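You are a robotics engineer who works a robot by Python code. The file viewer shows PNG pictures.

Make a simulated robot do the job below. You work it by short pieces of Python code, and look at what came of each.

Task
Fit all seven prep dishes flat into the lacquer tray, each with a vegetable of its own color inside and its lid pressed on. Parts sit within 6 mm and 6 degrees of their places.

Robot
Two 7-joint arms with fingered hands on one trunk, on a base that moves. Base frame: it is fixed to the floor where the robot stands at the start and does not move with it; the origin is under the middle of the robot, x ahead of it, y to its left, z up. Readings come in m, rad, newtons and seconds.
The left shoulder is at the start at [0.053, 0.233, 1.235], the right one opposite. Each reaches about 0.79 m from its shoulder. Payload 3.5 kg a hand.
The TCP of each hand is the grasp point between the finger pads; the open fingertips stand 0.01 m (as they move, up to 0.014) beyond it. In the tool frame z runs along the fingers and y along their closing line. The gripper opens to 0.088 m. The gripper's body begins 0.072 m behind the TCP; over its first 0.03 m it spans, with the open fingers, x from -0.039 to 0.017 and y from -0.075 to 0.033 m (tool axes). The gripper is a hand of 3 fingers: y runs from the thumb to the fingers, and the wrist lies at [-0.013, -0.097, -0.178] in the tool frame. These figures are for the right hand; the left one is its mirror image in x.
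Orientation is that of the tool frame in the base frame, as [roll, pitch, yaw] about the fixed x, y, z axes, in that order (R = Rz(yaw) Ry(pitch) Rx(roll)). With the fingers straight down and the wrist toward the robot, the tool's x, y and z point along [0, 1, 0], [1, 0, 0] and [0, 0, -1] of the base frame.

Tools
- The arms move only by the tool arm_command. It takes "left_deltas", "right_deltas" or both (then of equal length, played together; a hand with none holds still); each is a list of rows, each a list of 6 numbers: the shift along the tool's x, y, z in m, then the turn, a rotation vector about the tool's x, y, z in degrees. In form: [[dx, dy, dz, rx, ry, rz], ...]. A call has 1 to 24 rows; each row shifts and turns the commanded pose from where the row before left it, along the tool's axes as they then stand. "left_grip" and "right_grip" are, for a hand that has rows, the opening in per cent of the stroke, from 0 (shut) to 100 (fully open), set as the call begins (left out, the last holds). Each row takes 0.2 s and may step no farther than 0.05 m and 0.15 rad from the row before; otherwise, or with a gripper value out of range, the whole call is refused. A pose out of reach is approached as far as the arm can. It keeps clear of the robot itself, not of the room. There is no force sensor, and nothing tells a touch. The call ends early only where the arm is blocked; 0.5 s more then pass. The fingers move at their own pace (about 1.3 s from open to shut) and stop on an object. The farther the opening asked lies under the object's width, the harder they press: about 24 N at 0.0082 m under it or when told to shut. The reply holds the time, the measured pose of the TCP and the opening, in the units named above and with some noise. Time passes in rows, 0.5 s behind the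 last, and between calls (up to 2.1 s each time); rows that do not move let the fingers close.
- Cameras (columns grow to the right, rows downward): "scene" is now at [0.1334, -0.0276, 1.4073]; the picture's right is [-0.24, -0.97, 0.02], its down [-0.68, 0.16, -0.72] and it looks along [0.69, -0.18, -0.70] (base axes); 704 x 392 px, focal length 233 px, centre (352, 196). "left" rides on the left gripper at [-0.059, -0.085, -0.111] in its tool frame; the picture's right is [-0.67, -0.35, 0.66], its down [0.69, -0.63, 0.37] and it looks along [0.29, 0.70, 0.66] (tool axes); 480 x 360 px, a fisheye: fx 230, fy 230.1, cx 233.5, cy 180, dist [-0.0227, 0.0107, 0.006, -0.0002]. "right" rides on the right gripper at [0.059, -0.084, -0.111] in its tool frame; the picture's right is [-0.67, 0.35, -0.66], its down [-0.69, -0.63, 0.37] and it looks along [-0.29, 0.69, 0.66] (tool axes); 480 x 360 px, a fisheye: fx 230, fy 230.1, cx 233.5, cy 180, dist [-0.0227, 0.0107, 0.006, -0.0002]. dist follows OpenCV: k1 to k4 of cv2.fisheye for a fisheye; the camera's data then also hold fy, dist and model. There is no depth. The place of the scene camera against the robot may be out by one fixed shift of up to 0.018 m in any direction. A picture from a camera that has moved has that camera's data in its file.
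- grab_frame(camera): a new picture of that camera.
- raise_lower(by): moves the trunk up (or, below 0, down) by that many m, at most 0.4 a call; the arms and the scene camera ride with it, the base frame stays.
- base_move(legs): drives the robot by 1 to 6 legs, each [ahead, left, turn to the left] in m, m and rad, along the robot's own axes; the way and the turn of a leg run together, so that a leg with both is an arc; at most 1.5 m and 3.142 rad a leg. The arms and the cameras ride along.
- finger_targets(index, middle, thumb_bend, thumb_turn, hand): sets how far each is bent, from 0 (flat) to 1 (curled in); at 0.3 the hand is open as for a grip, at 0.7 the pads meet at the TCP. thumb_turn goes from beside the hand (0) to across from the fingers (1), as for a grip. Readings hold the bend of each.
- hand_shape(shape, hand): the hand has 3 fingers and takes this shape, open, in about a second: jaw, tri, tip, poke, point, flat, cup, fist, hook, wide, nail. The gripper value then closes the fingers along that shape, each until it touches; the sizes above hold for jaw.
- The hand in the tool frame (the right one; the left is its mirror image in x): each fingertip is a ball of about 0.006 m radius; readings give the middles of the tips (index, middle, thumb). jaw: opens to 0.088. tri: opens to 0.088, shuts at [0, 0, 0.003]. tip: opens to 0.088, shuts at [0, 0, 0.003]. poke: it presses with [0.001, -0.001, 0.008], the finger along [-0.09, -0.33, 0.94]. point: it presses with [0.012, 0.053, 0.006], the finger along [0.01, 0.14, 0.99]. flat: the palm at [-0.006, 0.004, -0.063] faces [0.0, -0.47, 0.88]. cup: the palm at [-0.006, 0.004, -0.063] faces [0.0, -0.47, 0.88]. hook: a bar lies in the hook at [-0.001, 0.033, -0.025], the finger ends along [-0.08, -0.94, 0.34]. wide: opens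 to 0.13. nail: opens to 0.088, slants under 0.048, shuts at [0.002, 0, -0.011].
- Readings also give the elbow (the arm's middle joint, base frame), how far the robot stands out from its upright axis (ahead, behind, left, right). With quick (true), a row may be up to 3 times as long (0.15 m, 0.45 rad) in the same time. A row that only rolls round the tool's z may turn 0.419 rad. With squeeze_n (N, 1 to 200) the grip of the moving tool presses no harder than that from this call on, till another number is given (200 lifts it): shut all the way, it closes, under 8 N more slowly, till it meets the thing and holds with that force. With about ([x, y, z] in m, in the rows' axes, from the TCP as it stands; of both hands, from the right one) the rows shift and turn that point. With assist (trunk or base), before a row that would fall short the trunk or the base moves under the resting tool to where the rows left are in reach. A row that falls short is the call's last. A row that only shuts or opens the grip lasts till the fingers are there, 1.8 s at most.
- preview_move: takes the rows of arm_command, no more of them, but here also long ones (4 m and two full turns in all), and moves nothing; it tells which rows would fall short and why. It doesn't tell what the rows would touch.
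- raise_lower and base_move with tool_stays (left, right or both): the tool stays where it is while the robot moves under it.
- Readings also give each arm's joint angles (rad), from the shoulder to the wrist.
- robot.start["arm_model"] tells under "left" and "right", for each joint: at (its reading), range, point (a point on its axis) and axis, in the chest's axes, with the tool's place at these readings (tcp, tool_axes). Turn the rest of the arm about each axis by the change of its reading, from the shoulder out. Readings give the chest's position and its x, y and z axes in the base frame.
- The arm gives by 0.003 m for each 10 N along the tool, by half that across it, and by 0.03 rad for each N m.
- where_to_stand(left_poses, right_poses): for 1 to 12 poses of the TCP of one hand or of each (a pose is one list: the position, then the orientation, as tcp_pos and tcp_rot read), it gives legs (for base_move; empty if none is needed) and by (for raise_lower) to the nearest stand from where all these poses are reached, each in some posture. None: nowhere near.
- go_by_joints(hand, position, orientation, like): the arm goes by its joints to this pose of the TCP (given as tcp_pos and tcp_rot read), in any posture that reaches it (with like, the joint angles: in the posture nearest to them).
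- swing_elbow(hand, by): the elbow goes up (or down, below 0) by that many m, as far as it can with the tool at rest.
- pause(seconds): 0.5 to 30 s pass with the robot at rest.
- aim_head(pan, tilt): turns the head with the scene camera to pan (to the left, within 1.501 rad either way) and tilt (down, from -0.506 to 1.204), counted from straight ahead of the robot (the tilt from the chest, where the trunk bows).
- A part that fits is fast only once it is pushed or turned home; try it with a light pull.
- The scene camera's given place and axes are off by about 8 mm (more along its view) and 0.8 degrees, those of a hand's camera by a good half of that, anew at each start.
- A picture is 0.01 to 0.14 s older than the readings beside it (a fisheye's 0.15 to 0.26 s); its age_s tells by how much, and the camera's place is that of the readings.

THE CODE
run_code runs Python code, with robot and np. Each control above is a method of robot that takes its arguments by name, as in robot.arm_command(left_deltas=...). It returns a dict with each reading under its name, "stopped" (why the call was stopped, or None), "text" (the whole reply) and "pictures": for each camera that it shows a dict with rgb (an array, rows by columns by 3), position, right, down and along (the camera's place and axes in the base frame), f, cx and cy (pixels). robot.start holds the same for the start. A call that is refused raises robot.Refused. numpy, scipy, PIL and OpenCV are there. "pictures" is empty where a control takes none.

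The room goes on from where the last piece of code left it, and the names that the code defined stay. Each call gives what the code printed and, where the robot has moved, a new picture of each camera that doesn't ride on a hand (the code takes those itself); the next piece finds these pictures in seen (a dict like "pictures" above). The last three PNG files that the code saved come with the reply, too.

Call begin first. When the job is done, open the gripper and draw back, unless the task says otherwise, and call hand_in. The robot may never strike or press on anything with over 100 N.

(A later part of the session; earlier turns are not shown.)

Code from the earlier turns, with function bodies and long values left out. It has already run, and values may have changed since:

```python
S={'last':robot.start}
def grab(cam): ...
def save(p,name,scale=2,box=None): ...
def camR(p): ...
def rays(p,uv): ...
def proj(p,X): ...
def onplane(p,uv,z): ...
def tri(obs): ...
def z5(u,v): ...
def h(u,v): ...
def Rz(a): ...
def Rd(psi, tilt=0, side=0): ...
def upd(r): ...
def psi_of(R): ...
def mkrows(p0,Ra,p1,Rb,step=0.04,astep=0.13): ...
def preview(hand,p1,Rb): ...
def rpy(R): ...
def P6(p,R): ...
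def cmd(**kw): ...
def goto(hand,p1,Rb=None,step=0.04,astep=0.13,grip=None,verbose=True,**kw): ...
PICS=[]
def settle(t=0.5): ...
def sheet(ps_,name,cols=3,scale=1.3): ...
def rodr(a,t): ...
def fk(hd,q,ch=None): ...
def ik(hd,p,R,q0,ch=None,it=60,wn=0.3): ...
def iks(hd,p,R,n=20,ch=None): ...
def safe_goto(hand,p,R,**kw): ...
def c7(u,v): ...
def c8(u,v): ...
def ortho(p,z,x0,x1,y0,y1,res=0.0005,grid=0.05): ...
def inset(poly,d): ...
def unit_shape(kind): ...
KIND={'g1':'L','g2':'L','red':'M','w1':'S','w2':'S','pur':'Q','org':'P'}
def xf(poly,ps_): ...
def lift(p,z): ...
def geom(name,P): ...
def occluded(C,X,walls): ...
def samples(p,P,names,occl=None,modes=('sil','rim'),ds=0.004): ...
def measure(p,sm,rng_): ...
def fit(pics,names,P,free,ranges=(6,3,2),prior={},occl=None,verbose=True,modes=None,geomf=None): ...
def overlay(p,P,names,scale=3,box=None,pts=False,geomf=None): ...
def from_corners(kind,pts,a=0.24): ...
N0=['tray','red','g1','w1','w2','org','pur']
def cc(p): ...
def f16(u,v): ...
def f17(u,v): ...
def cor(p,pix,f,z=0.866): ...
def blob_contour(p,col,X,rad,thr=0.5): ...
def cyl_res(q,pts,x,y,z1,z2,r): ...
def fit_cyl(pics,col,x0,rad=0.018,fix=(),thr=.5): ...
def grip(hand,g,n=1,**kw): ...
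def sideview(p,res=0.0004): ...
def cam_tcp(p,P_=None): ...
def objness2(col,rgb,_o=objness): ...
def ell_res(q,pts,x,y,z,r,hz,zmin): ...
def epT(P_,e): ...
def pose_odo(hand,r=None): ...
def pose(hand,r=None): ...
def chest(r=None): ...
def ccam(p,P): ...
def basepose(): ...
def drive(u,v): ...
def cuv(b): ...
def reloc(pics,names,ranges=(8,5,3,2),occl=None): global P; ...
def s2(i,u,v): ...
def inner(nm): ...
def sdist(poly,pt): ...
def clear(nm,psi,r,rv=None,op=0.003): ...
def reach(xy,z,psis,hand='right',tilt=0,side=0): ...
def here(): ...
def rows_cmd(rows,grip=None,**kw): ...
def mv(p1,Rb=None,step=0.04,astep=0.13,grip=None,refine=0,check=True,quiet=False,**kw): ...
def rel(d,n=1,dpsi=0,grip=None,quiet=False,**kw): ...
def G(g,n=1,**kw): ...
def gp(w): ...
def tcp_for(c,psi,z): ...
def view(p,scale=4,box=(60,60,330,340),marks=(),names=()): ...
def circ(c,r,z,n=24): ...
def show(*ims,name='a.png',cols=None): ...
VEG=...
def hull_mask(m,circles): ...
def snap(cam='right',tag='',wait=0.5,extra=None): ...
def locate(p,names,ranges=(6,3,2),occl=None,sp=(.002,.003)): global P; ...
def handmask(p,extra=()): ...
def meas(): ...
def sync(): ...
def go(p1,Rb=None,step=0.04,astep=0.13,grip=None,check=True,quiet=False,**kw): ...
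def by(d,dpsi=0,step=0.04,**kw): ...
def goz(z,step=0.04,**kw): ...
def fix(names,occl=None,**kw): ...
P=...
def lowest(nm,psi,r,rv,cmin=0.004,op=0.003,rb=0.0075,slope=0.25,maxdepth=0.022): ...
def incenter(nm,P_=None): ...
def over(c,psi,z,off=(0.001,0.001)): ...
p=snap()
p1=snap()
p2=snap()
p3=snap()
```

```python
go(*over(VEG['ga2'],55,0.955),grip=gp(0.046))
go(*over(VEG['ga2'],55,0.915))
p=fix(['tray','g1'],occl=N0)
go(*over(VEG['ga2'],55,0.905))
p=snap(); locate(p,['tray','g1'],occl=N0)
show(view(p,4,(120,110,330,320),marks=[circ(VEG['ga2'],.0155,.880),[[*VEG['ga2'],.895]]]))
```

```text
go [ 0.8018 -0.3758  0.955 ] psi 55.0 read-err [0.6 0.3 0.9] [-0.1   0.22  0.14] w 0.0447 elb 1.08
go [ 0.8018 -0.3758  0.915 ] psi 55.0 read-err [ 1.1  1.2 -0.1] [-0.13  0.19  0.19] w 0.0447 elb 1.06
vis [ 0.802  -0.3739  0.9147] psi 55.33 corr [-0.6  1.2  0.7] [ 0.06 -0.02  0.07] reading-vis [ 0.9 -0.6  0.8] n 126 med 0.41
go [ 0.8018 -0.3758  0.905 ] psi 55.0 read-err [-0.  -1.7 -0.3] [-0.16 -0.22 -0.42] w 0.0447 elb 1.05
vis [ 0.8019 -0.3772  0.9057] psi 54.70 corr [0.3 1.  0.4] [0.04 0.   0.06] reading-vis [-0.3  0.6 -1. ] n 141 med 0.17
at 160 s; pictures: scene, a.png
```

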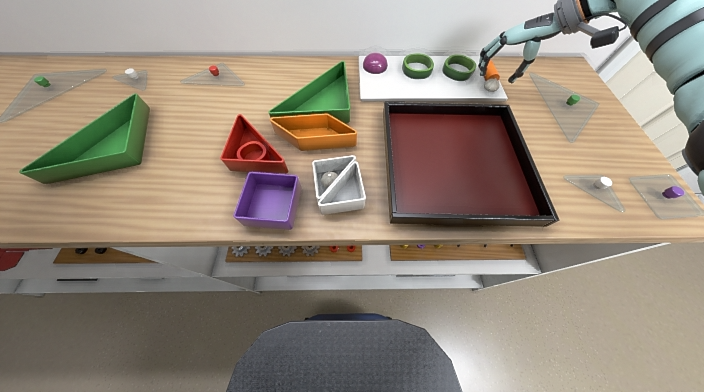

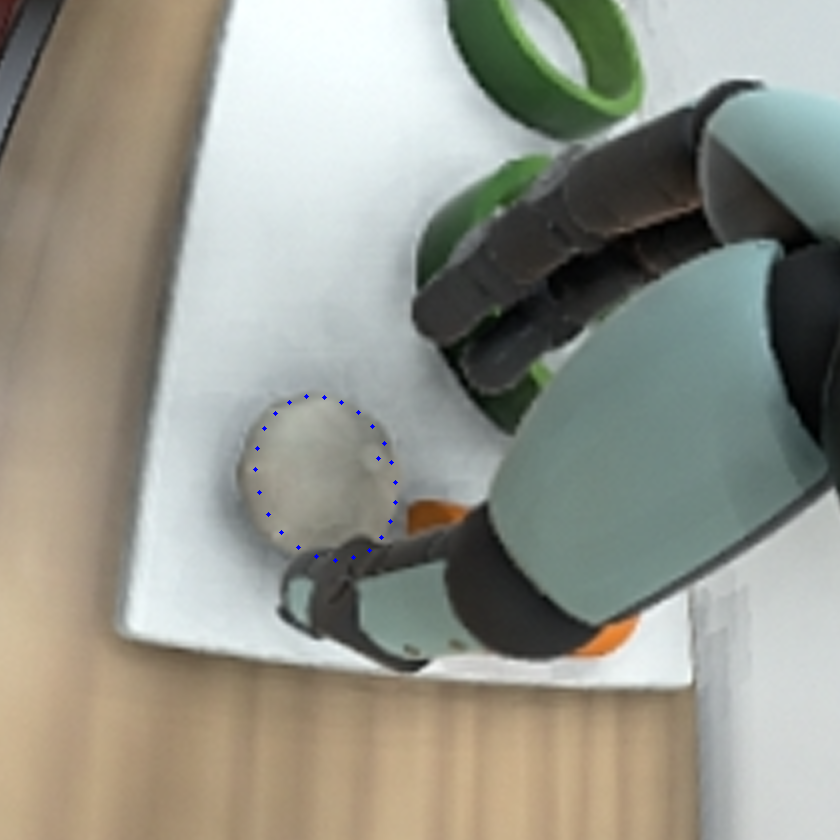

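```python
go(*over(VEG['ga2'],55,0.8828),step=0.01)
G(0,1,squeeze_n=8); G(0,2)
S['extra']=[([-.001,-.001,.003],.019)]
p1=snap(); goz(0.90,step=0.007); goz(0.945); p2=snap()
print(S['last']['right_fingertips'])
if S['last']['right_gripper_width']>0.02:
    go(*over(incenter('w2'),55,0.945)); go(*over(incenter('w2'),55,0.922)); p3=fix(N0)
    show(view(p1,3,(120,110,330,320)),view(p2,3,(120,110,330,320)),view(p3,3,(120,110,330,320),names=['w2'],marks=[circ(incenter('w2'),.0155,.919)]))
else: show(view(p1,3),view(p2,3))
print(S['last']['right_fingertips'])
```

```text
go [ 0.8018 -0.3758  0.8828] psi 55.0 read-err [ 1.2 -1.8 -0.2] [-0.17 -0.22 -0.21] w 0.0447 elb 1.04
grip 0 w 0.0266 [0.58, 0.59, 0.58, 1.0] [[0.0051, 0.0193, 0.0034], [-0.0096, 0.0184, 0.0027], [0.0001, -0.0215, 0.0026]]
grip 0 w 0.026 [0.58, 0.59, 0.58, 1.0] [[0.0058, 0.0193, 0.0024], [-0.0096, 0.0184, 0.0027], [0.0001, -0.0215, 0.0026]]
go [ 0.8018 -0.3758  0.9   ] psi 55.0 read-err [ 1.2 -2.1  0.7] [-0.22 -0.29 -0.27] w 0.0259 elb 1.05
go [ 0.8018 -0.3758  0.945 ] psi 55.0 read-err [ 0.6 -2.9  1.3] [-0.26 -0.24 -0.26] w 0.0258 elb 1.07
[[0.0062, 0.0188, 0.0032], [-0.0087, 0.0186, 0.0028], [0.0006, -0.0204, 0.0025]]
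go [ 0.5745 -0.0149  0.945 ] psi 55.0 read-err [ 1.5 -1.9 -0.2] [ 0.15 -0.3  -0.41] w 0.0255 elb 1.08
go [ 0.5745 -0.0149  0.922 ] psi 55.0 read-err [ 1.8  0.1 -0.2] [ 0.06 -0.14  0.15] w 0.0255 elb 1.06
vis [ 0.575  -0.015   0.9219] psi 55.09 corr [-2.2 -0.7 -0.3] [-0.02  0.01 -0.08] reading-vis [ 0.4 -0.3 -0.1] n 382 med 0.24
[[0.0058, 0.019, 0.0028], [-0.0087, 0.0186, 0.0028], [0.0006, -0.0204, 0.0025]]
at 170 s; pictures: scene, a.png
```

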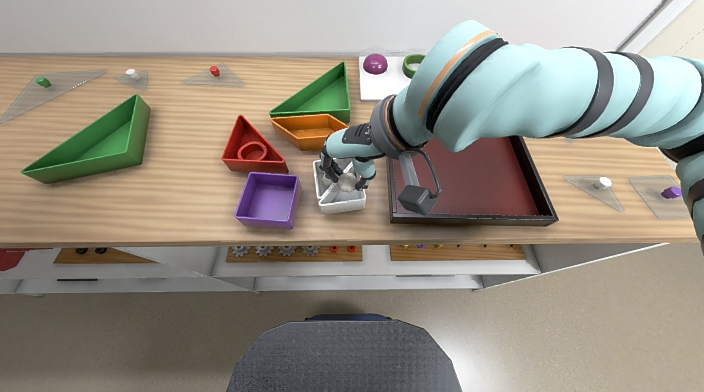

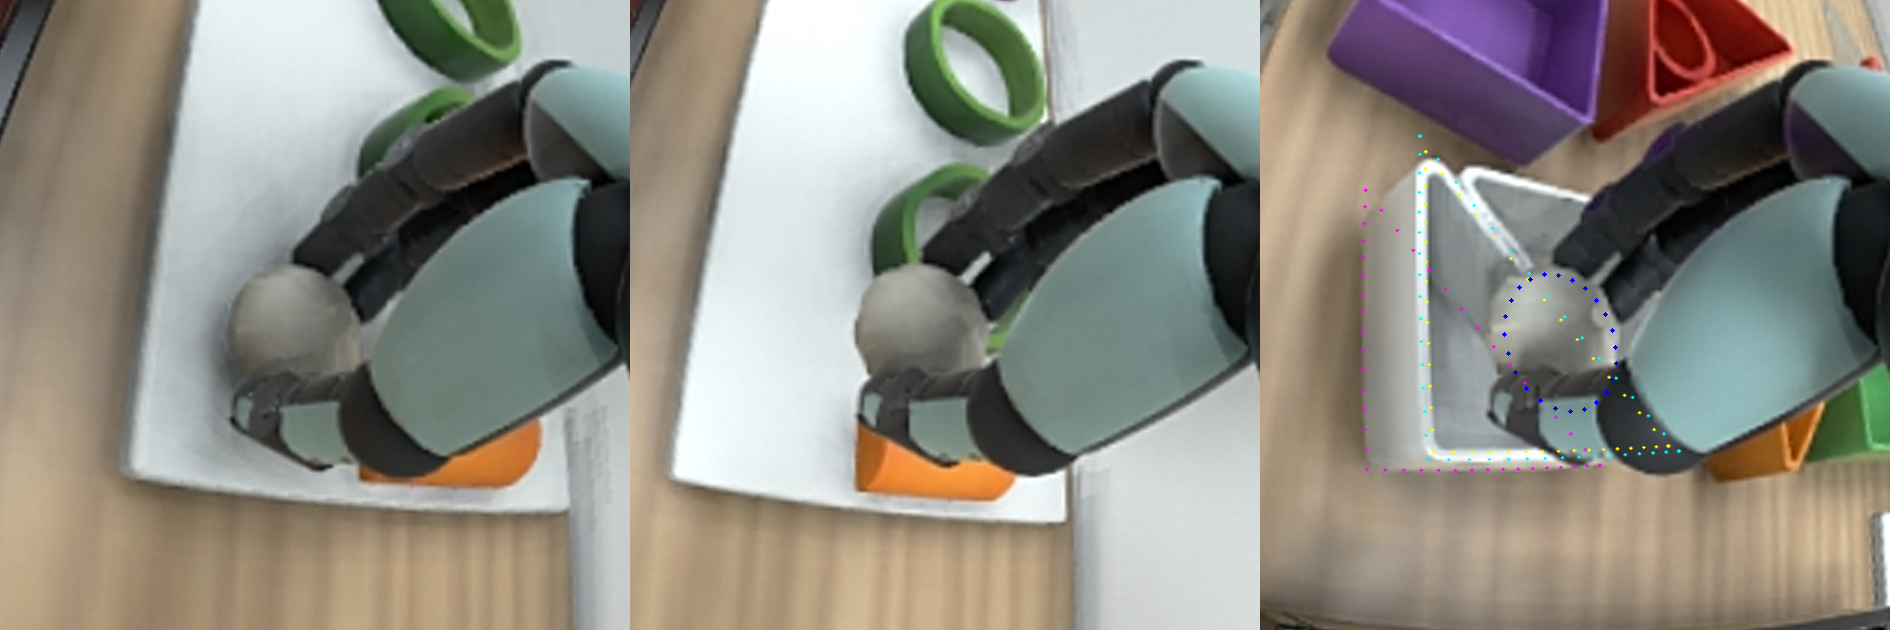

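```python
go(*over(incenter('w2'),55,0.9075,(0.001,0.001)),step=0.006)
G(gp(0.036),2)
goz(0.95,step=0.02); S['extra']=(); p3=snap()
go(*over(VEG['car'],-6,0.955),grip=gp(0.076))
go(*over(VEG['car'],-6,0.915))
p=fix(['tray','g1'],occl=N0)
go(*over(VEG['car'],-6,0.902))
p=snap(); locate(p,['tray','g1'],occl=N0)
def carrot_pts(c,ang,L=0.058,r=.015,z=.870):
    a=np.linspace(0,np.pi,9); out=[]
    for s in(-L/2,L/2): out.append(np.c_[xf(np.c_[np.full(9,s),r*np.cos(a)],[*c,np.radians(ang)]),z+r*np.sin(a)])
    return np.concatenate(out)
show(view(p3,4,(100,130,310,340)),view(p,4,(120,110,330,320),marks=[carrot_pts(VEG['car'],-6)]))
show(view(PICS[32],4,(100,100,260,230),marks=[carrot_pts(VEG['car'],-6)]),view(PICS[18],4,(20,10,180,140),marks=[carrot_pts(VEG['car'],-6)]),name='b.png')
```

```text
go [ 0.5745 -0.0149  0.9075] psi 55.0 read-err [ 1.1 -0.5  0.4] [ 0.01 -0.06 -0.38] w 0.0256 elb 1.05
grip 40.90909090909091 w 0.0345 [0.54, 0.54, 0.55, 1.0] [[0.0054, 0.0241, 0.0022], [-0.009, 0.0225, 0.0034], [0.0, -0.025, 0.0034]]
go [ 0.5745 -0.0149  0.95  ] psi 55.0 read-err [ 0.8 -0.3  1.6] [-0.01 -0.08 -0.34] w 0.0347 elb 1.09
go [ 0.8571 -0.3961  0.955 ] psi -6.0 read-err [-1.7 -1.9  2.8] [ 0.21  0.44 -0.3 ] w 0.0773 elb 1.09
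go [ 0.8571 -0.3961  0.915 ] psi -6.0 read-err [-0.3 -1.1  0.3] [ 0.   -0.05 -0.32] w 0.0773 elb 1.07
vis [ 0.8565 -0.3968  0.9154] psi -6.33 corr [ 0.3 -0.  -0.1] [-0.   -0.01  0.  ] reading-vis [ 1.3 -0.7 -0.1] n 3 med 0.04
go [ 0.8571 -0.3961  0.902 ] psi -6.0 read-err [ 1.2 -0.7 -2.1] [-0.13 -0.46  0.27] w 0.0773 elb 1.06
Traceback (most recent call last):
  File "code40", line 9, in <module>
    p=snap(); locate(p,['tray','g1'],occl=N0)
              ~~~~~~^^^^^^^^^^^^^^^^^^^^^^^^^
  File "code30", line 24, in locate
    k='im%d'%p['id']; P=fit([p],names,P,[k],ranges=ranges,occl=occl,verbose=False,prior={k:(np.zeros(6),np.array([sp[0]]*3+[sp[1]]*3))})
                        ~~~^^^^^^^^^^^^^^^^^^^^^^^^^^^^^^^^^^^^^^^^^^^^^^^^^^^^^^^^^^^^^^^^^^^^^^^^^^^^^^^^^^^^^^^^^^^^^^^^^^^^^^^^^^^^^
ValueError: need at least one array to concatenate
at 179 s; pictures: scene
```

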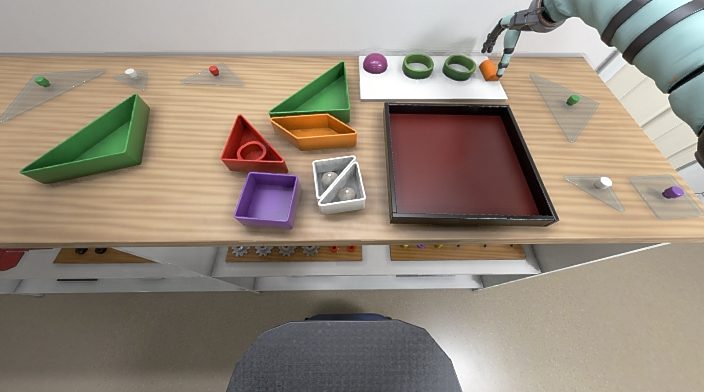

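```python
def carrot_pts(c,ang,L=0.058,r=.015,z=.870):
    a=np.linspace(0,np.pi,9); out=[]
    for s in(-L/2,L/2): out.append(np.c_[xf(np.c_[np.full(9,s),r*np.cos(a)],[*c,np.radians(ang)]),z+r*np.sin(a)])
    return np.concatenate(out)
show(view(p3,4,(100,130,310,340)),view(p,4,(120,110,330,320),marks=[carrot_pts(VEG['car'],-6)]))
show(view(PICS[32],4,(100,100,260,230),marks=[carrot_pts(VEG['car'],-6)]),view(PICS[18],4,(20,10,180,140),marks=[carrot_pts(VEG['car'],-6)]),name='b.png')
print(S['last']['right_fingertips'])
```

```text
[[0.0055, 0.0442, 0.0027], [-0.0096, 0.0448, 0.003], [0.0, -0.0448, 0.0029]]
at 179 s; pictures: a.png, b.png
```

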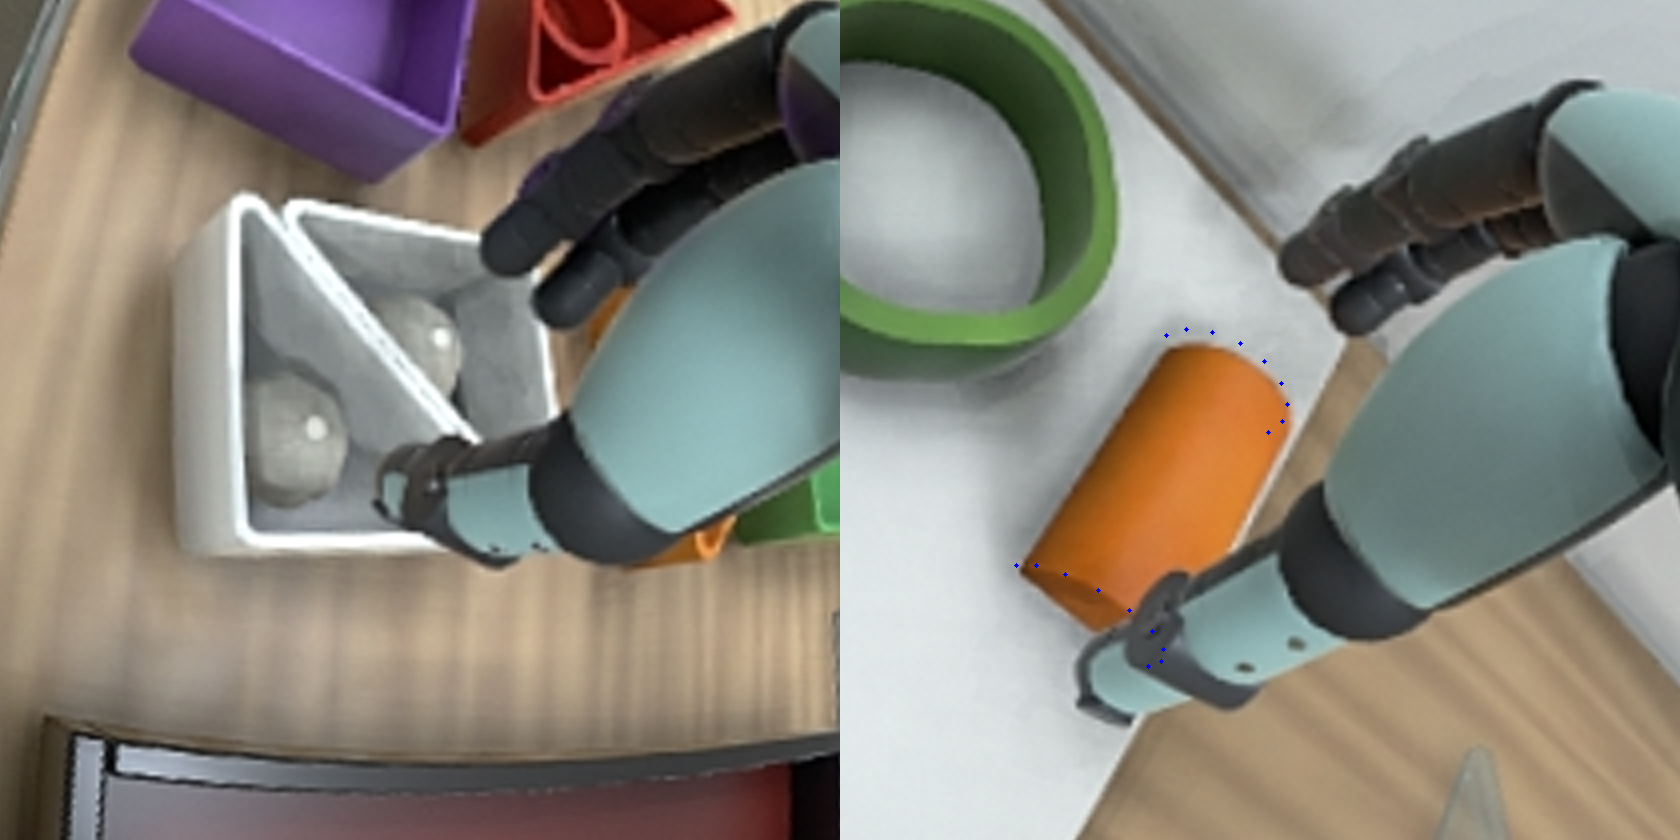

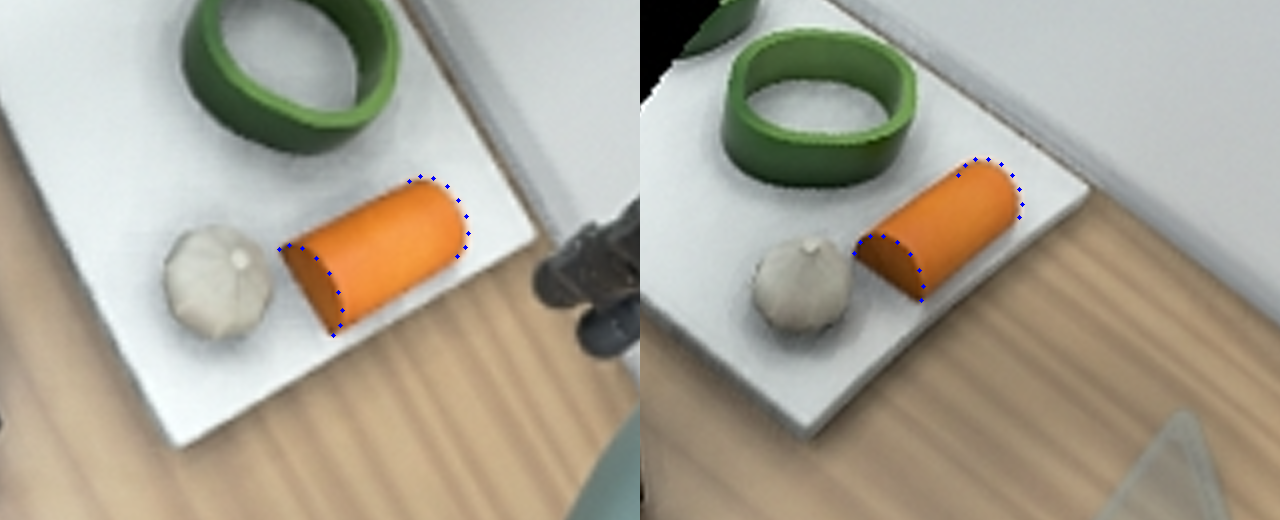

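```python
VEG['car']=(0.8555,-0.3978)
go(*over(VEG['car'],-6,0.8805,(0.001,0)),step=0.008)
G(0,1,squeeze_n=8); G(0,2)
S['extra']=[([-.001,-.015,.003],.022),([-.001,.015,.003],.022)]
p1=snap(); goz(0.90,step=0.007); goz(0.95); p2=snap()
show(view(p1,3,(120,110,330,320)),view(p2,3,(120,110,330,320)))
poly=inner('org'); g=np.mgrid[-.02:.02:.0005,-.02:.02:.0005].reshape(2,-1).T+poly.mean(0)
for psi in range(70,96,3):
    y=np.array([np.cos(np.radians(psi)),np.sin(np.radians(psi))]); x=np.array([-y[1],y[0]]); d=.028+.006+.003
    cv=np.min([sdist(poly,g+a*.028*y+b*.015*x) for a in(-1,1) for b in(-1,1)],0)
    cf=np.min([sdist(poly,g+d*y+.007*x),sdist(poly,g+d*y-.007*x),sdist(poly,g-d*y+.002*x)],0)-.008
    k=np.argmax(np.minimum(cv-.002,cf)); print(psi,g[k],round(cv[k]*1e3,1),round(cf[k]*1e3,1))
```

```text
go [ 0.8556 -0.3968  0.8805] psi -6.0 read-err [ 1.3  0.1 -0.3] [-0.06 -0.43  0.26] w 0.0773 elb 1.05
grip 0 w 0.0532 [0.5, 0.5, 0.42, 0.99] [[0.0052, 0.0287, 0.003], [-0.0085, 0.0277, 0.003], [0.0004, -0.0355, 0.003]]
grip 0 w 0.0518 [0.5, 0.5, 0.43, 0.99] [[0.0051, 0.0277, 0.0032], [-0.0086, 0.0274, 0.0032], [0.0004, -0.0355, 0.003]]
go [ 0.8556 -0.3968  0.9   ] psi -6.0 read-err [1.3 0.4 0.6] [-0.08 -0.52  0.25] w 0.0518 elb 1.06
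go [ 0.8556 -0.3968  0.95  ] psi -6.0 read-err [ 1.6  0.3 -1.5] [-0.09 -0.45  0.28] w 0.0518 elb 1.08
70 [0.7191 0.0301] 2.9 0.9
73 [0.7191 0.0241] 4.4 2.4
76 [0.7196 0.0296] 5.9 3.9
79 [0.7196 0.0261] 6.9 5.1
82 [0.7221 0.0281] 6.0 4.0
85 [0.7171 0.0231] 5.1 3.1
88 [0.7226 0.0281] 4.6 2.0
91 [0.7251 0.0306] 3.8 0.8
94 [0.7166 0.0231] 4.2 -0.4
at 185 s; pictures: scene, a.png
```

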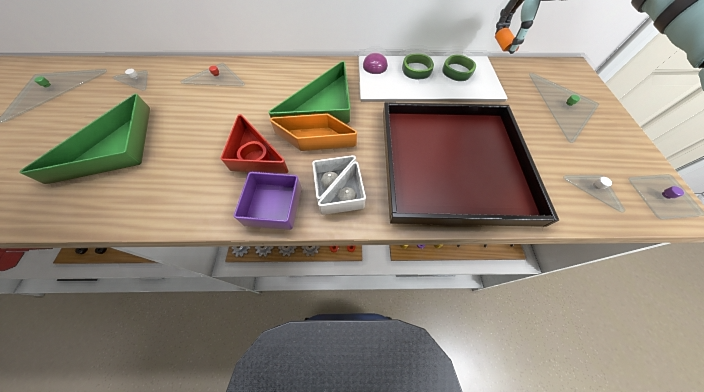

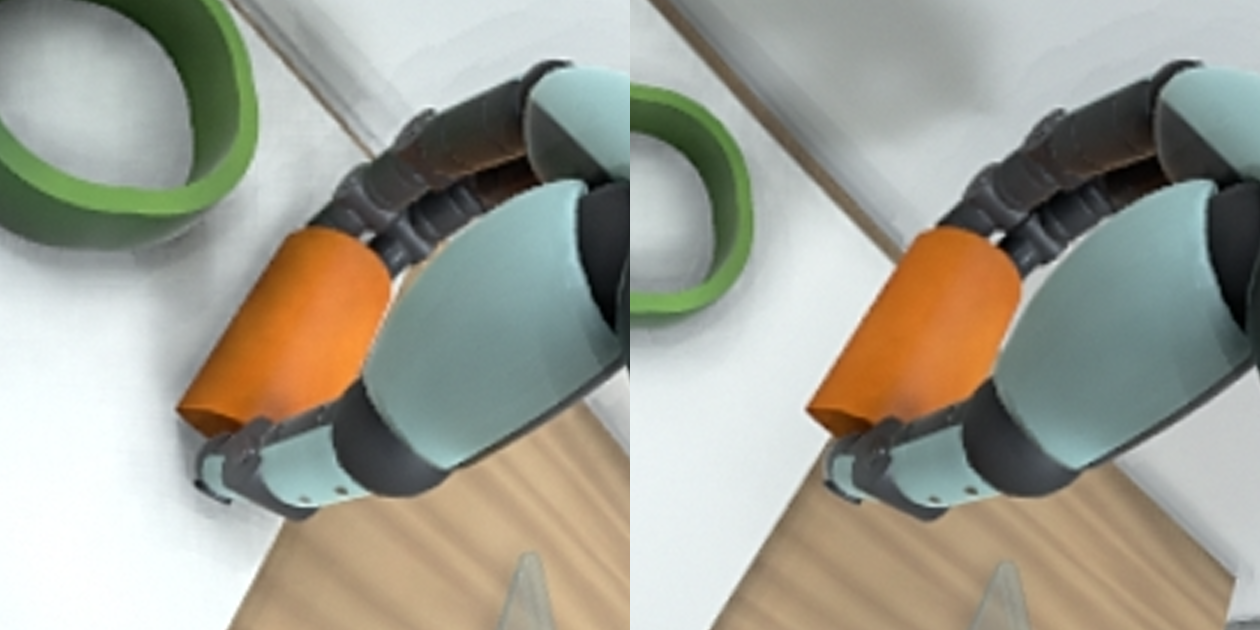

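```python
go([0.76,-0.28,0.96],Rd(20))
c=(0.7196,0.0261)
go(*over(c,79,0.95,(0.001,0.004))); go(*over(c,79,0.925,(0.001,0.004))); p1=fix(N0)
go(*over(c,79,0.912,(0.001,0.004))); p2=fix(N0)
show(view(p1,4,(120,110,330,320),names=['org'],marks=[carrot_pts(c,79,.055,z=.925-.0105)]),view(p2,4,(120,110,330,320),names=['org'],marks=[carrot_pts(c,79,.055,z=.912-.0105)]))
```

```text
go [ 0.76 -0.28  0.96] psi 20.0 read-err [ 0.1 -2.4 -0.9] [-0.53 -0.2   0.26] w 0.0521 elb 1.08
go [0.7194 0.0302 0.95  ] psi 79.0 read-err [-1.1  2.3 -1.4] [0.34 0.22 0.37] w 0.0521 elb 1.06
go [0.7194 0.0302 0.925 ] psi 79.0 read-err [-0.4  2.1  0.1] [-0.27 -0.2   0.23] w 0.0521 elb 1.04
vis [0.7188 0.0338 0.924 ] psi 79.39 corr [-0.5  1.8 -0.5] [ 0.05 -0.1   0.16] reading-vis [-0.2 -0.9  1.6] n 460 med 0.32
go [0.7194 0.0302 0.912 ] psi 79.0 read-err [ 0.8 -1.9  0.3] [ 0.18 -0.19 -0.26] w 0.0521 elb 1.03
vis [0.7194 0.03   0.9124] psi 78.91 corr [-1.9  1.8  0.3] [ 0.08 -0.11  0.2 ] reading-vis [-0.5 -0.7  0.4] n 491 med 0.31
at 191 s; pictures: scene, a.png
```

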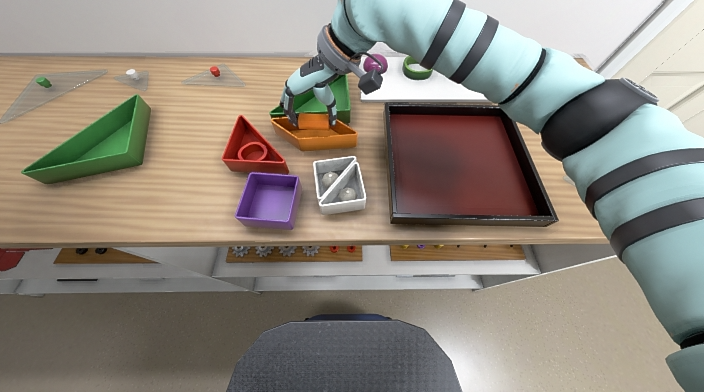

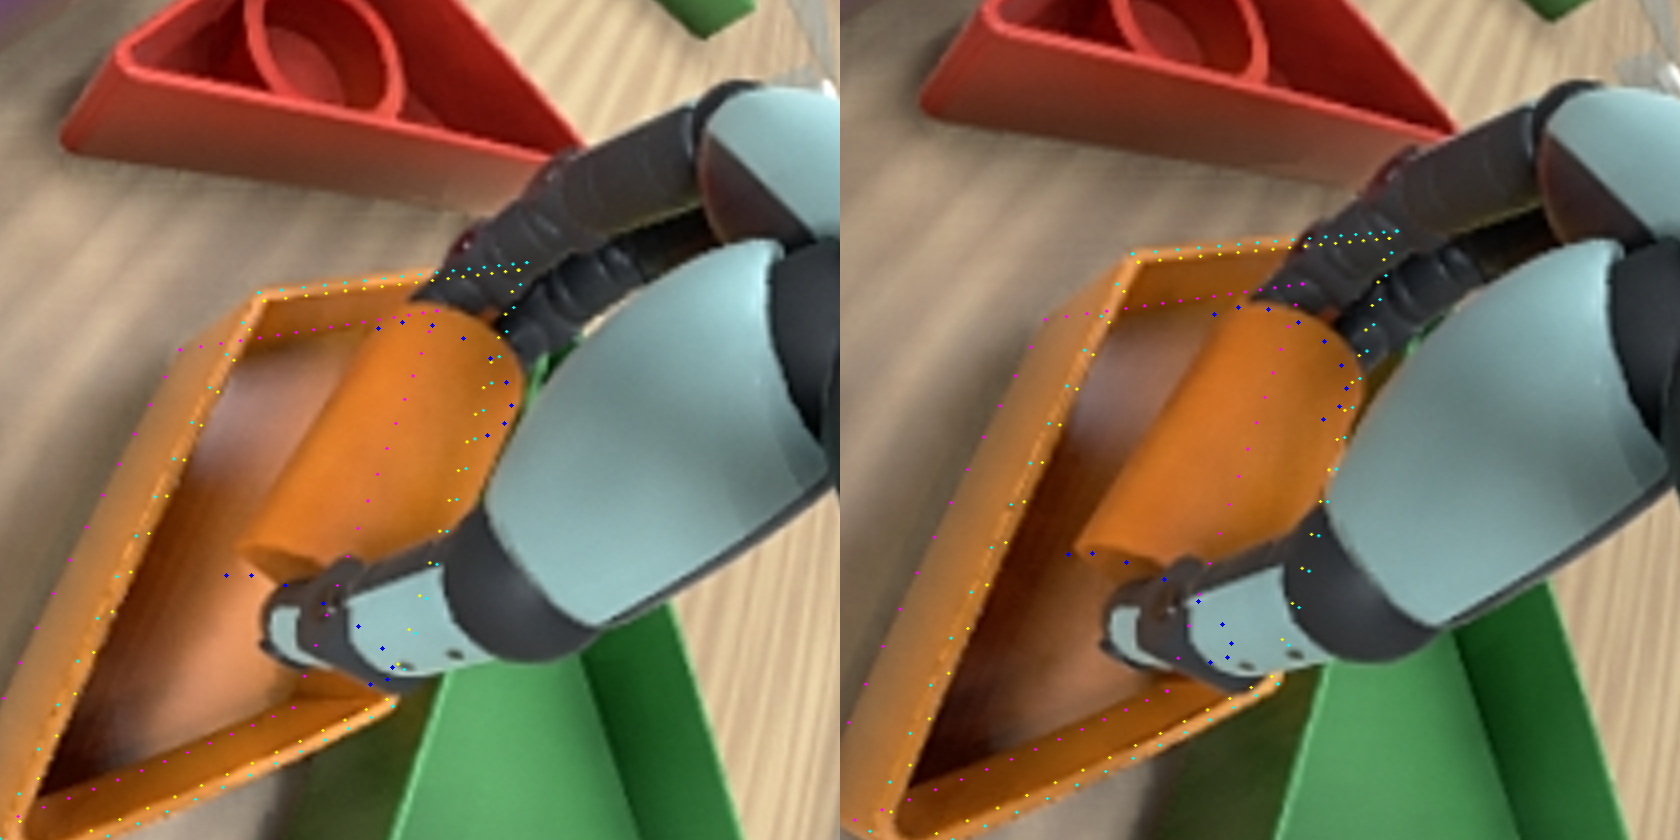

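```python
go(*over(c,79,0.905,(0.002,0.004)),step=0.006); goz(0.884,step=0.005); p1=snap(); locate(p1,['red','pur','g1','w1','w2'],occl=N0)
G(gp(0.060),2); p2=snap()
goz(0.905,step=0.005); goz(0.95,step=0.02); S['extra']=(); p3=fix(['red','pur','g1','w1','w2'],occl=N0)
show(view(p1,3,(120,110,330,320),names=['org']),view(p2,3,(120,110,330,320),names=['org']),view(p3,3,(90,130,300,340),names=['org']))
```

```text
go [0.7184 0.0304 0.905 ] psi 79.0 read-err [ 0.3 -2.8  1.4] [ 0.21  0.31 -0.19] w 0.0518 elb 1.03
go [0.7184 0.0304 0.884 ] psi 79.0 read-err [ 0.4 -2.7  0. ] [ 0.14  0.3  -0.23] w 0.0518 elb 1.01
vis [0.7183 0.0285 0.8842] psi 78.83 corr [-0.9  0.8  0.6] [ 0.11 -0.05  0.13] reading-vis [-0.2 -0.7  0.7] n 345 med 0.29
grip 68.18181818181819 w 0.061 [0.43, 0.43, 0.42, 0.99] [[0.0048, 0.0344, 0.0031], [-0.009, 0.0367, 0.0023], [0.0, -0.0371, 0.0028]]
go [0.7184 0.0304 0.905 ] psi 79.0 read-err [ 0.2 -1.9 -0.1] [ 0.14  0.44 -0.22] w 0.0605 elb 1.03
go [0.7184 0.0304 0.95  ] psi 79.0 read-err [ 1.5 -2.5  1.4] [ 0.19  0.31 -0.33] w 0.0605 elb 1.05
vis [0.7189 0.0288 0.9508] psi 78.91 corr [-1.7  0.6  0.4] [ 0.04 -0.02  0.22] reading-vis [ 0.2 -0.9  0.8] n 453 med 0.26
at 199 s; pictures: scene, a.png
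```

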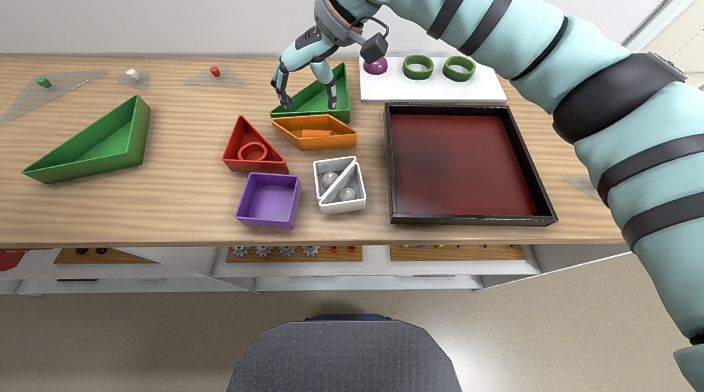

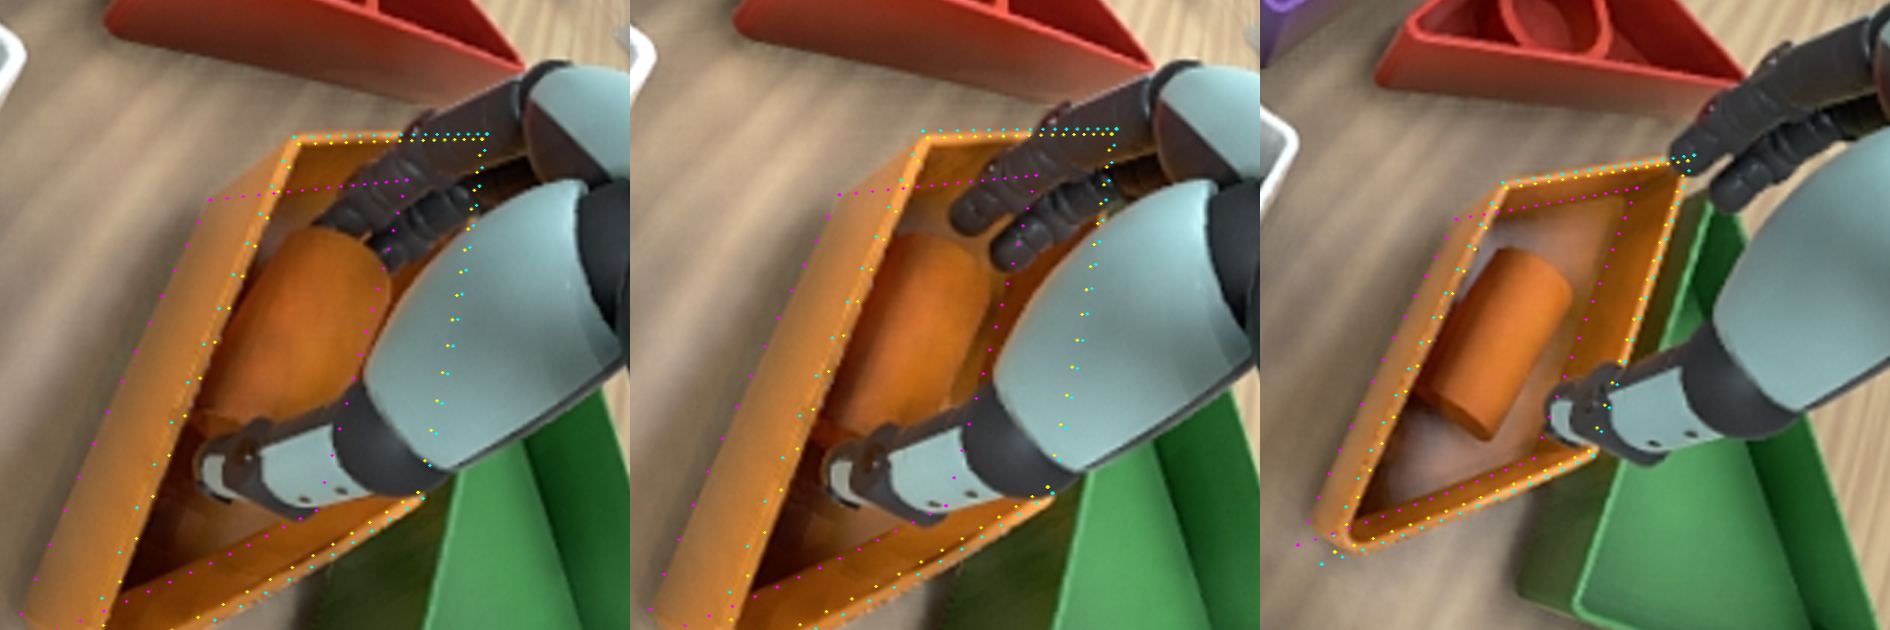

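```python
def fix(names,occl=None,**kw):
    p=snap()
    try:
        r=locate(p,names,occl=occl,**kw)
        if len(S['rr'][0])>=40: S['est']=r
        else: P.pop('im%d'%p['id'],None); print('too few edges')
    except ValueError: print('no edges in view')
    return p
P['board']=np.array([0.862,-0.2527,-0.1468]); P['boarddim']=np.array([0.149,0.325,0.008])
bp=[PICS[i] for i in(1,2,18,30,31,32)]
P=fit(bp,['board'],P,['board','boarddim'],ranges=(6,4,3,2),occl=N0); print(P['board'],P['boarddim'])
go(*over(VEG['A'],-8,0.955,(0.001,-0.001)),grip=gp(0.082))
go(*over(VEG['A'],-8,0.925,(0.001,-0.001)))
p1=fix(['tray','g1','board'],occl=N0)
go(*over(VEG['A'],-8,0.906,(0.001,-0.001)),step=0.01)
p=fix(['tray','g1','board'],occl=N0)
print(S['last']['right_fingertips'])
show(view(p1,3,(30,30,330,330),names=['board'],marks=[circ(VEG['A'],.036,.89)]),view(p,3,(30,30,330,330),names=['board'],marks=[circ(VEG['A'],.036,.89)]))
```

```text
range 6 n [111, 70, 33, 70, 98, 103] med [0.12, 0.22, 1.07, 0.43, 0.75, 0.18]
range 4 n [118, 68, 31, 72, 102, 105] med [0.13, 0.14, 0.57, 0.37, 0.71, 0.15]
range 3 n [116, 67, 29, 71, 101, 103] med [0.12, 0.17, 0.35, 0.3, 0.76, 0.16]
range 2 n [116, 48, 18, 60, 101, 97] med [0.1, 0.13, 1.66, 0.27, 0.82, 0.14]
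[ 0.8691 -0.2541 -0.1465] [0.1595 0.3288 0.006 ]
go [ 0.8913 -0.2299  0.955 ] psi -8.0 read-err [-1.4 -2.2  1.4] [-0.49  0.06 -0.34] w 0.0809 elb 1.10
go [ 0.8913 -0.2299  0.925 ] psi -8.0 read-err [-1.6 -1.3  1.2] [-0.18  0.16  0.1 ] w 0.0809 elb 1.08
vis [ 0.8892 -0.2317  0.9256] psi -7.79 corr [-0.2 -0.1 -0.3] [ 0.09 -0.03  0.03] reading-vis [1.4 0.7 0.1] n 97 med 0.18
go [ 0.8913 -0.2299  0.906 ] psi -8.0 read-err [ 1.4 -1.5  1.3] [-0.27 -0.24 -0.31] w 0.0809 elb 1.07
vis [ 0.8913 -0.2302  0.9063] psi -8.26 corr [-0.6 -0.4 -0.3] [ 0.06 -0.01  0.06] reading-vis [ 2.1 -0.9  0.4] n 83 med 0.19
[[0.0051, 0.0476, 0.0032], [-0.01, 0.047, 0.003], [0.0002, -0.0475, 0.0015]]
at 204 s; pictures: scene, a.png
```

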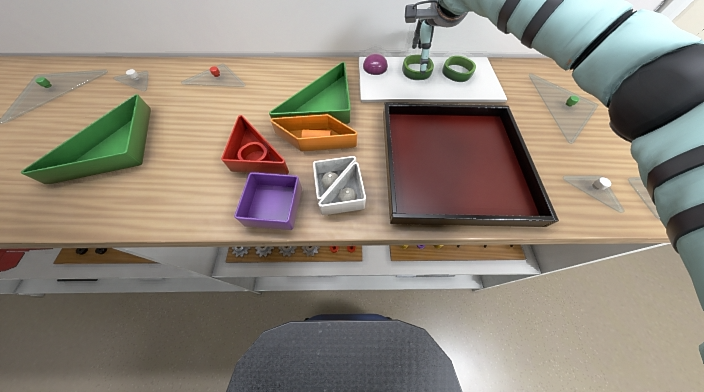

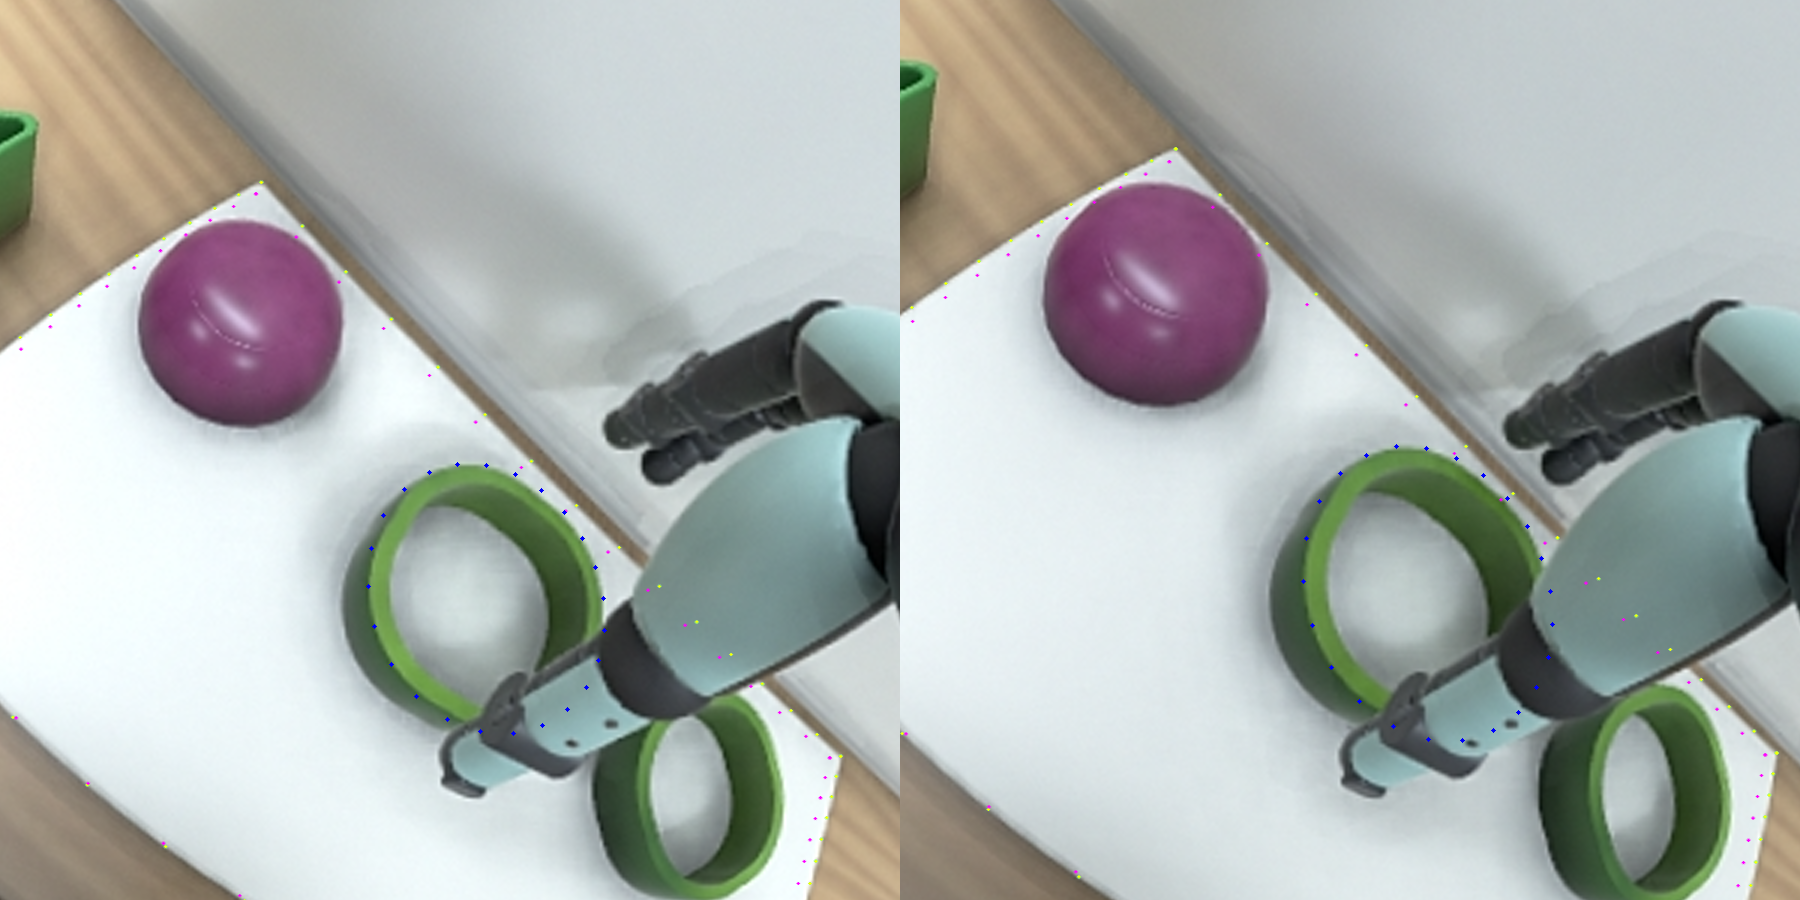

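```python
go(*over(VEG['A'],-8,0.8835,(0.001,0)),step=0.008)
G(0,1,squeeze_n=8); G(0,2)
S['extra']=[([-.001,-.001,.004],.042)]
p1=snap(); goz(0.90,step=0.007); goz(0.95); p2=snap()
c,xy=clear('g1',-45,0.0345,0.038); print(c,xy,incenter('g1'))
t=np.array(S['last']['right_fingertips']); oy=-(t[:2,1].mean()+t[2,1])/2; print(oy)
go(*over(xy,-45,0.95,(0.0015,oy))); go(*over(xy,-45,0.925,(0.0015,oy))); p3=fix(N0)
show(view(p1,3,(100,110,320,330)),view(p2,3,(100,110,320,330)),view(p3,3,(80,90,300,330),names=['g1'],marks=[circ(xy,.036,.925+.0065)]))
```

```text
go [ 0.8923 -0.23    0.8835] psi -8.0 read-err [ 2.7 -0.  -0. ] [ 0.23 -0.11  0.19] w 0.0809 elb 1.06
grip 0 w 0.0675 [0.39, 0.38, 0.41, 0.98] [[0.0051, 0.0389, 0.0034], [-0.0104, 0.0406, 0.0028], [-0.0001, -0.0387, 0.0039]]
grip 0 w 0.0664 [0.4, 0.39, 0.4, 0.99] [[0.0056, 0.039, 0.0039], [-0.0099, 0.0397, 0.0035], [-0.0003, -0.0382, 0.0035]]
go [ 0.8923 -0.23    0.9   ] psi -8.0 read-err [2.2 0.2 1.5] [ 0.29 -0.17  0.16] w 0.0661 elb 1.07
go [ 0.8923 -0.23    0.95  ] psi -8.0 read-err [2.2 1.4 1.2] [ 0.3  -0.09  0.2 ] w 0.0659 elb 1.10
0.00636590106356747 [ 0.8039 -0.0002] [ 0.8041 -0.0019]
-0.00027500000000000094
go [0.8047 0.0011 0.95  ] psi -45.0 read-err [0.  2.5 2.1] [ 0.04 -0.14  0.08] w 0.0692 elb 1.13
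go [0.8047 0.0011 0.925 ] psi -45.0 read-err [0.2 0.6 1.2] [-0.03 -0.05  0.28] w 0.0692 elb 1.12
vis [0.8031 0.0014 0.9251] psi -44.75 corr [-1.5 -1.  -1.1] [ 0.05  0.06 -0.02] reading-vis [ 2.4 -0.1  1.3] n 228 med 0.28
at 213 s; pictures: scene, a.png
```

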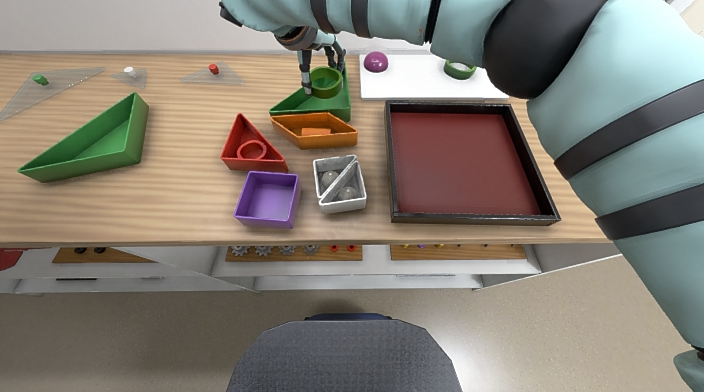

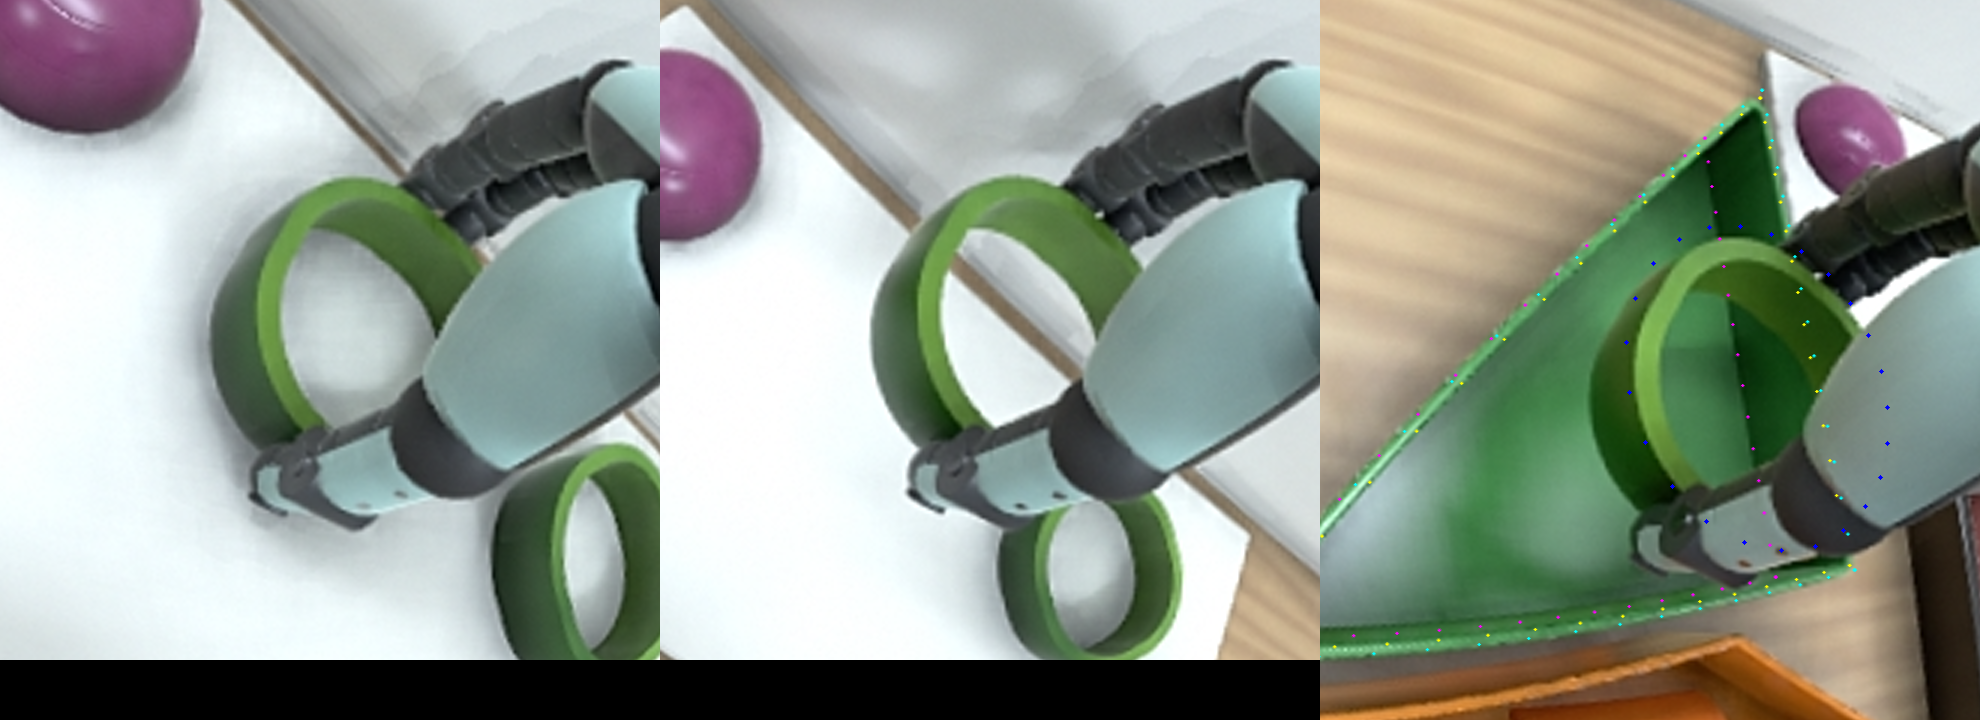

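```python
go(*over(xy,-45,0.915,(0.002,0)),step=0.006); goz(0.885,step=0.005); p1=snap()
G(gp(0.076),2); p2=snap()
goz(0.905,step=0.005); goz(0.96,step=0.02); S['extra']=(); p3=fix(['tray','org','g1','board'],occl=N0)
show(view(p1,3,(100,110,310,320)),view(p2,3,(100,110,310,320)),view(p3,3,(70,110,280,320),names=['g1']))
for side in(0,10,15,20,-15): print(side,reach(VEG['onion'],0.879,range(-60,91,10),side=side))
print(Rd(50,0,15),Rd(50,0,15)@[-.013,-.097,-.178])
```

```text
go [0.8053 0.0012 0.915 ] psi -45.0 read-err [3.1 0.1 0.2] [ 0.02  0.   -0.25] w 0.0682 elb 1.11
go [0.8053 0.0012 0.885 ] psi -45.0 read-err [ 2.2 -0.5 -0.5] [-0.03  0.04 -0.26] w 0.0676 elb 1.09
grip 86.36363636363636 w 0.0752 [0.36, 0.35, 0.37, 0.98] [[0.0047, 0.0429, 0.0041], [-0.0097, 0.0448, 0.003], [0.0005, -0.0441, 0.0022]]
go [0.8053 0.0012 0.905 ] psi -45.0 read-err [ 2.6 -0.1 -0.2] [ 0.04 -0.   -0.24] w 0.0756 elb 1.11
go [0.8053 0.0012 0.96  ] psi -45.0 read-err [ 3.3 -0.4 -0.8] [ 0.02  0.03 -0.23] w 0.0756 elb 1.13
vis [0.8068 0.0015 0.9579] psi -45.24 corr [-1.9  0.5 -0.5] [-0.01  0.09 -0.05] reading-vis [ 2.7 -0.9  1.7] n 331 med 0.26
0 -60:! -50:! -40:! -30:0.5/1.07 -20:0.7/1.06 -10:0.7/1.06 0:0.7/1.06 10:0.7/1.05 20:0.6/1.05 30:0.4/1.06 40:! 50:! 60:! 70:! 80:! 90:!
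10 -60:! -50:0.6/1.06 -40:0.7/1.06 -30:0.8/1.05 -20:0.8/1.05 -10:0.8/1.05 0:0.7/1.05 10:0.6/1.05 20:0.3/1.06 30:! 40:! 50:! 60:! 70:! 80:! 90:!
15 -60:0.6/1.06 -50:0.8/1.06 -40:0.8/1.05 -30:0.9/1.05 -20:0.9/1.05 -10:0.8/1.04 0:0.7/1.04 10:0.6/1.05 20:! 30:! 40:! 50:! 60:! 70:! 80:! 90:!
20 -60:0.8/1.05 -50:0.9/1.05 -40:0.9/1.05 -30:1.0/1.04 -20:0.9/1.04 -10:0.9/1.04 0:0.7/1.04 10:0.5/1.04 20:! 30:! 40:! 50:! 60:! 70:! 80:! 90:!
-15 -60:! -50:! -40:! -30:! -20:! -10:0.4/1.07 0:0.6/1.06 10:0.7/1.06 20:0.8/1.06 30:0.8/1.05 40:0.7/1.05 50:0.6/1.05 60:0.4/1.06 70:! 80:! 90:!
[[-0.7399  0.6428 -0.1983]
 [ 0.6209  0.766   0.1664]
 [ 0.2588  0.     -0.9659]] [-0.0174 -0.112   0.1686]
at 220 s; pictures: scene, a.png
```

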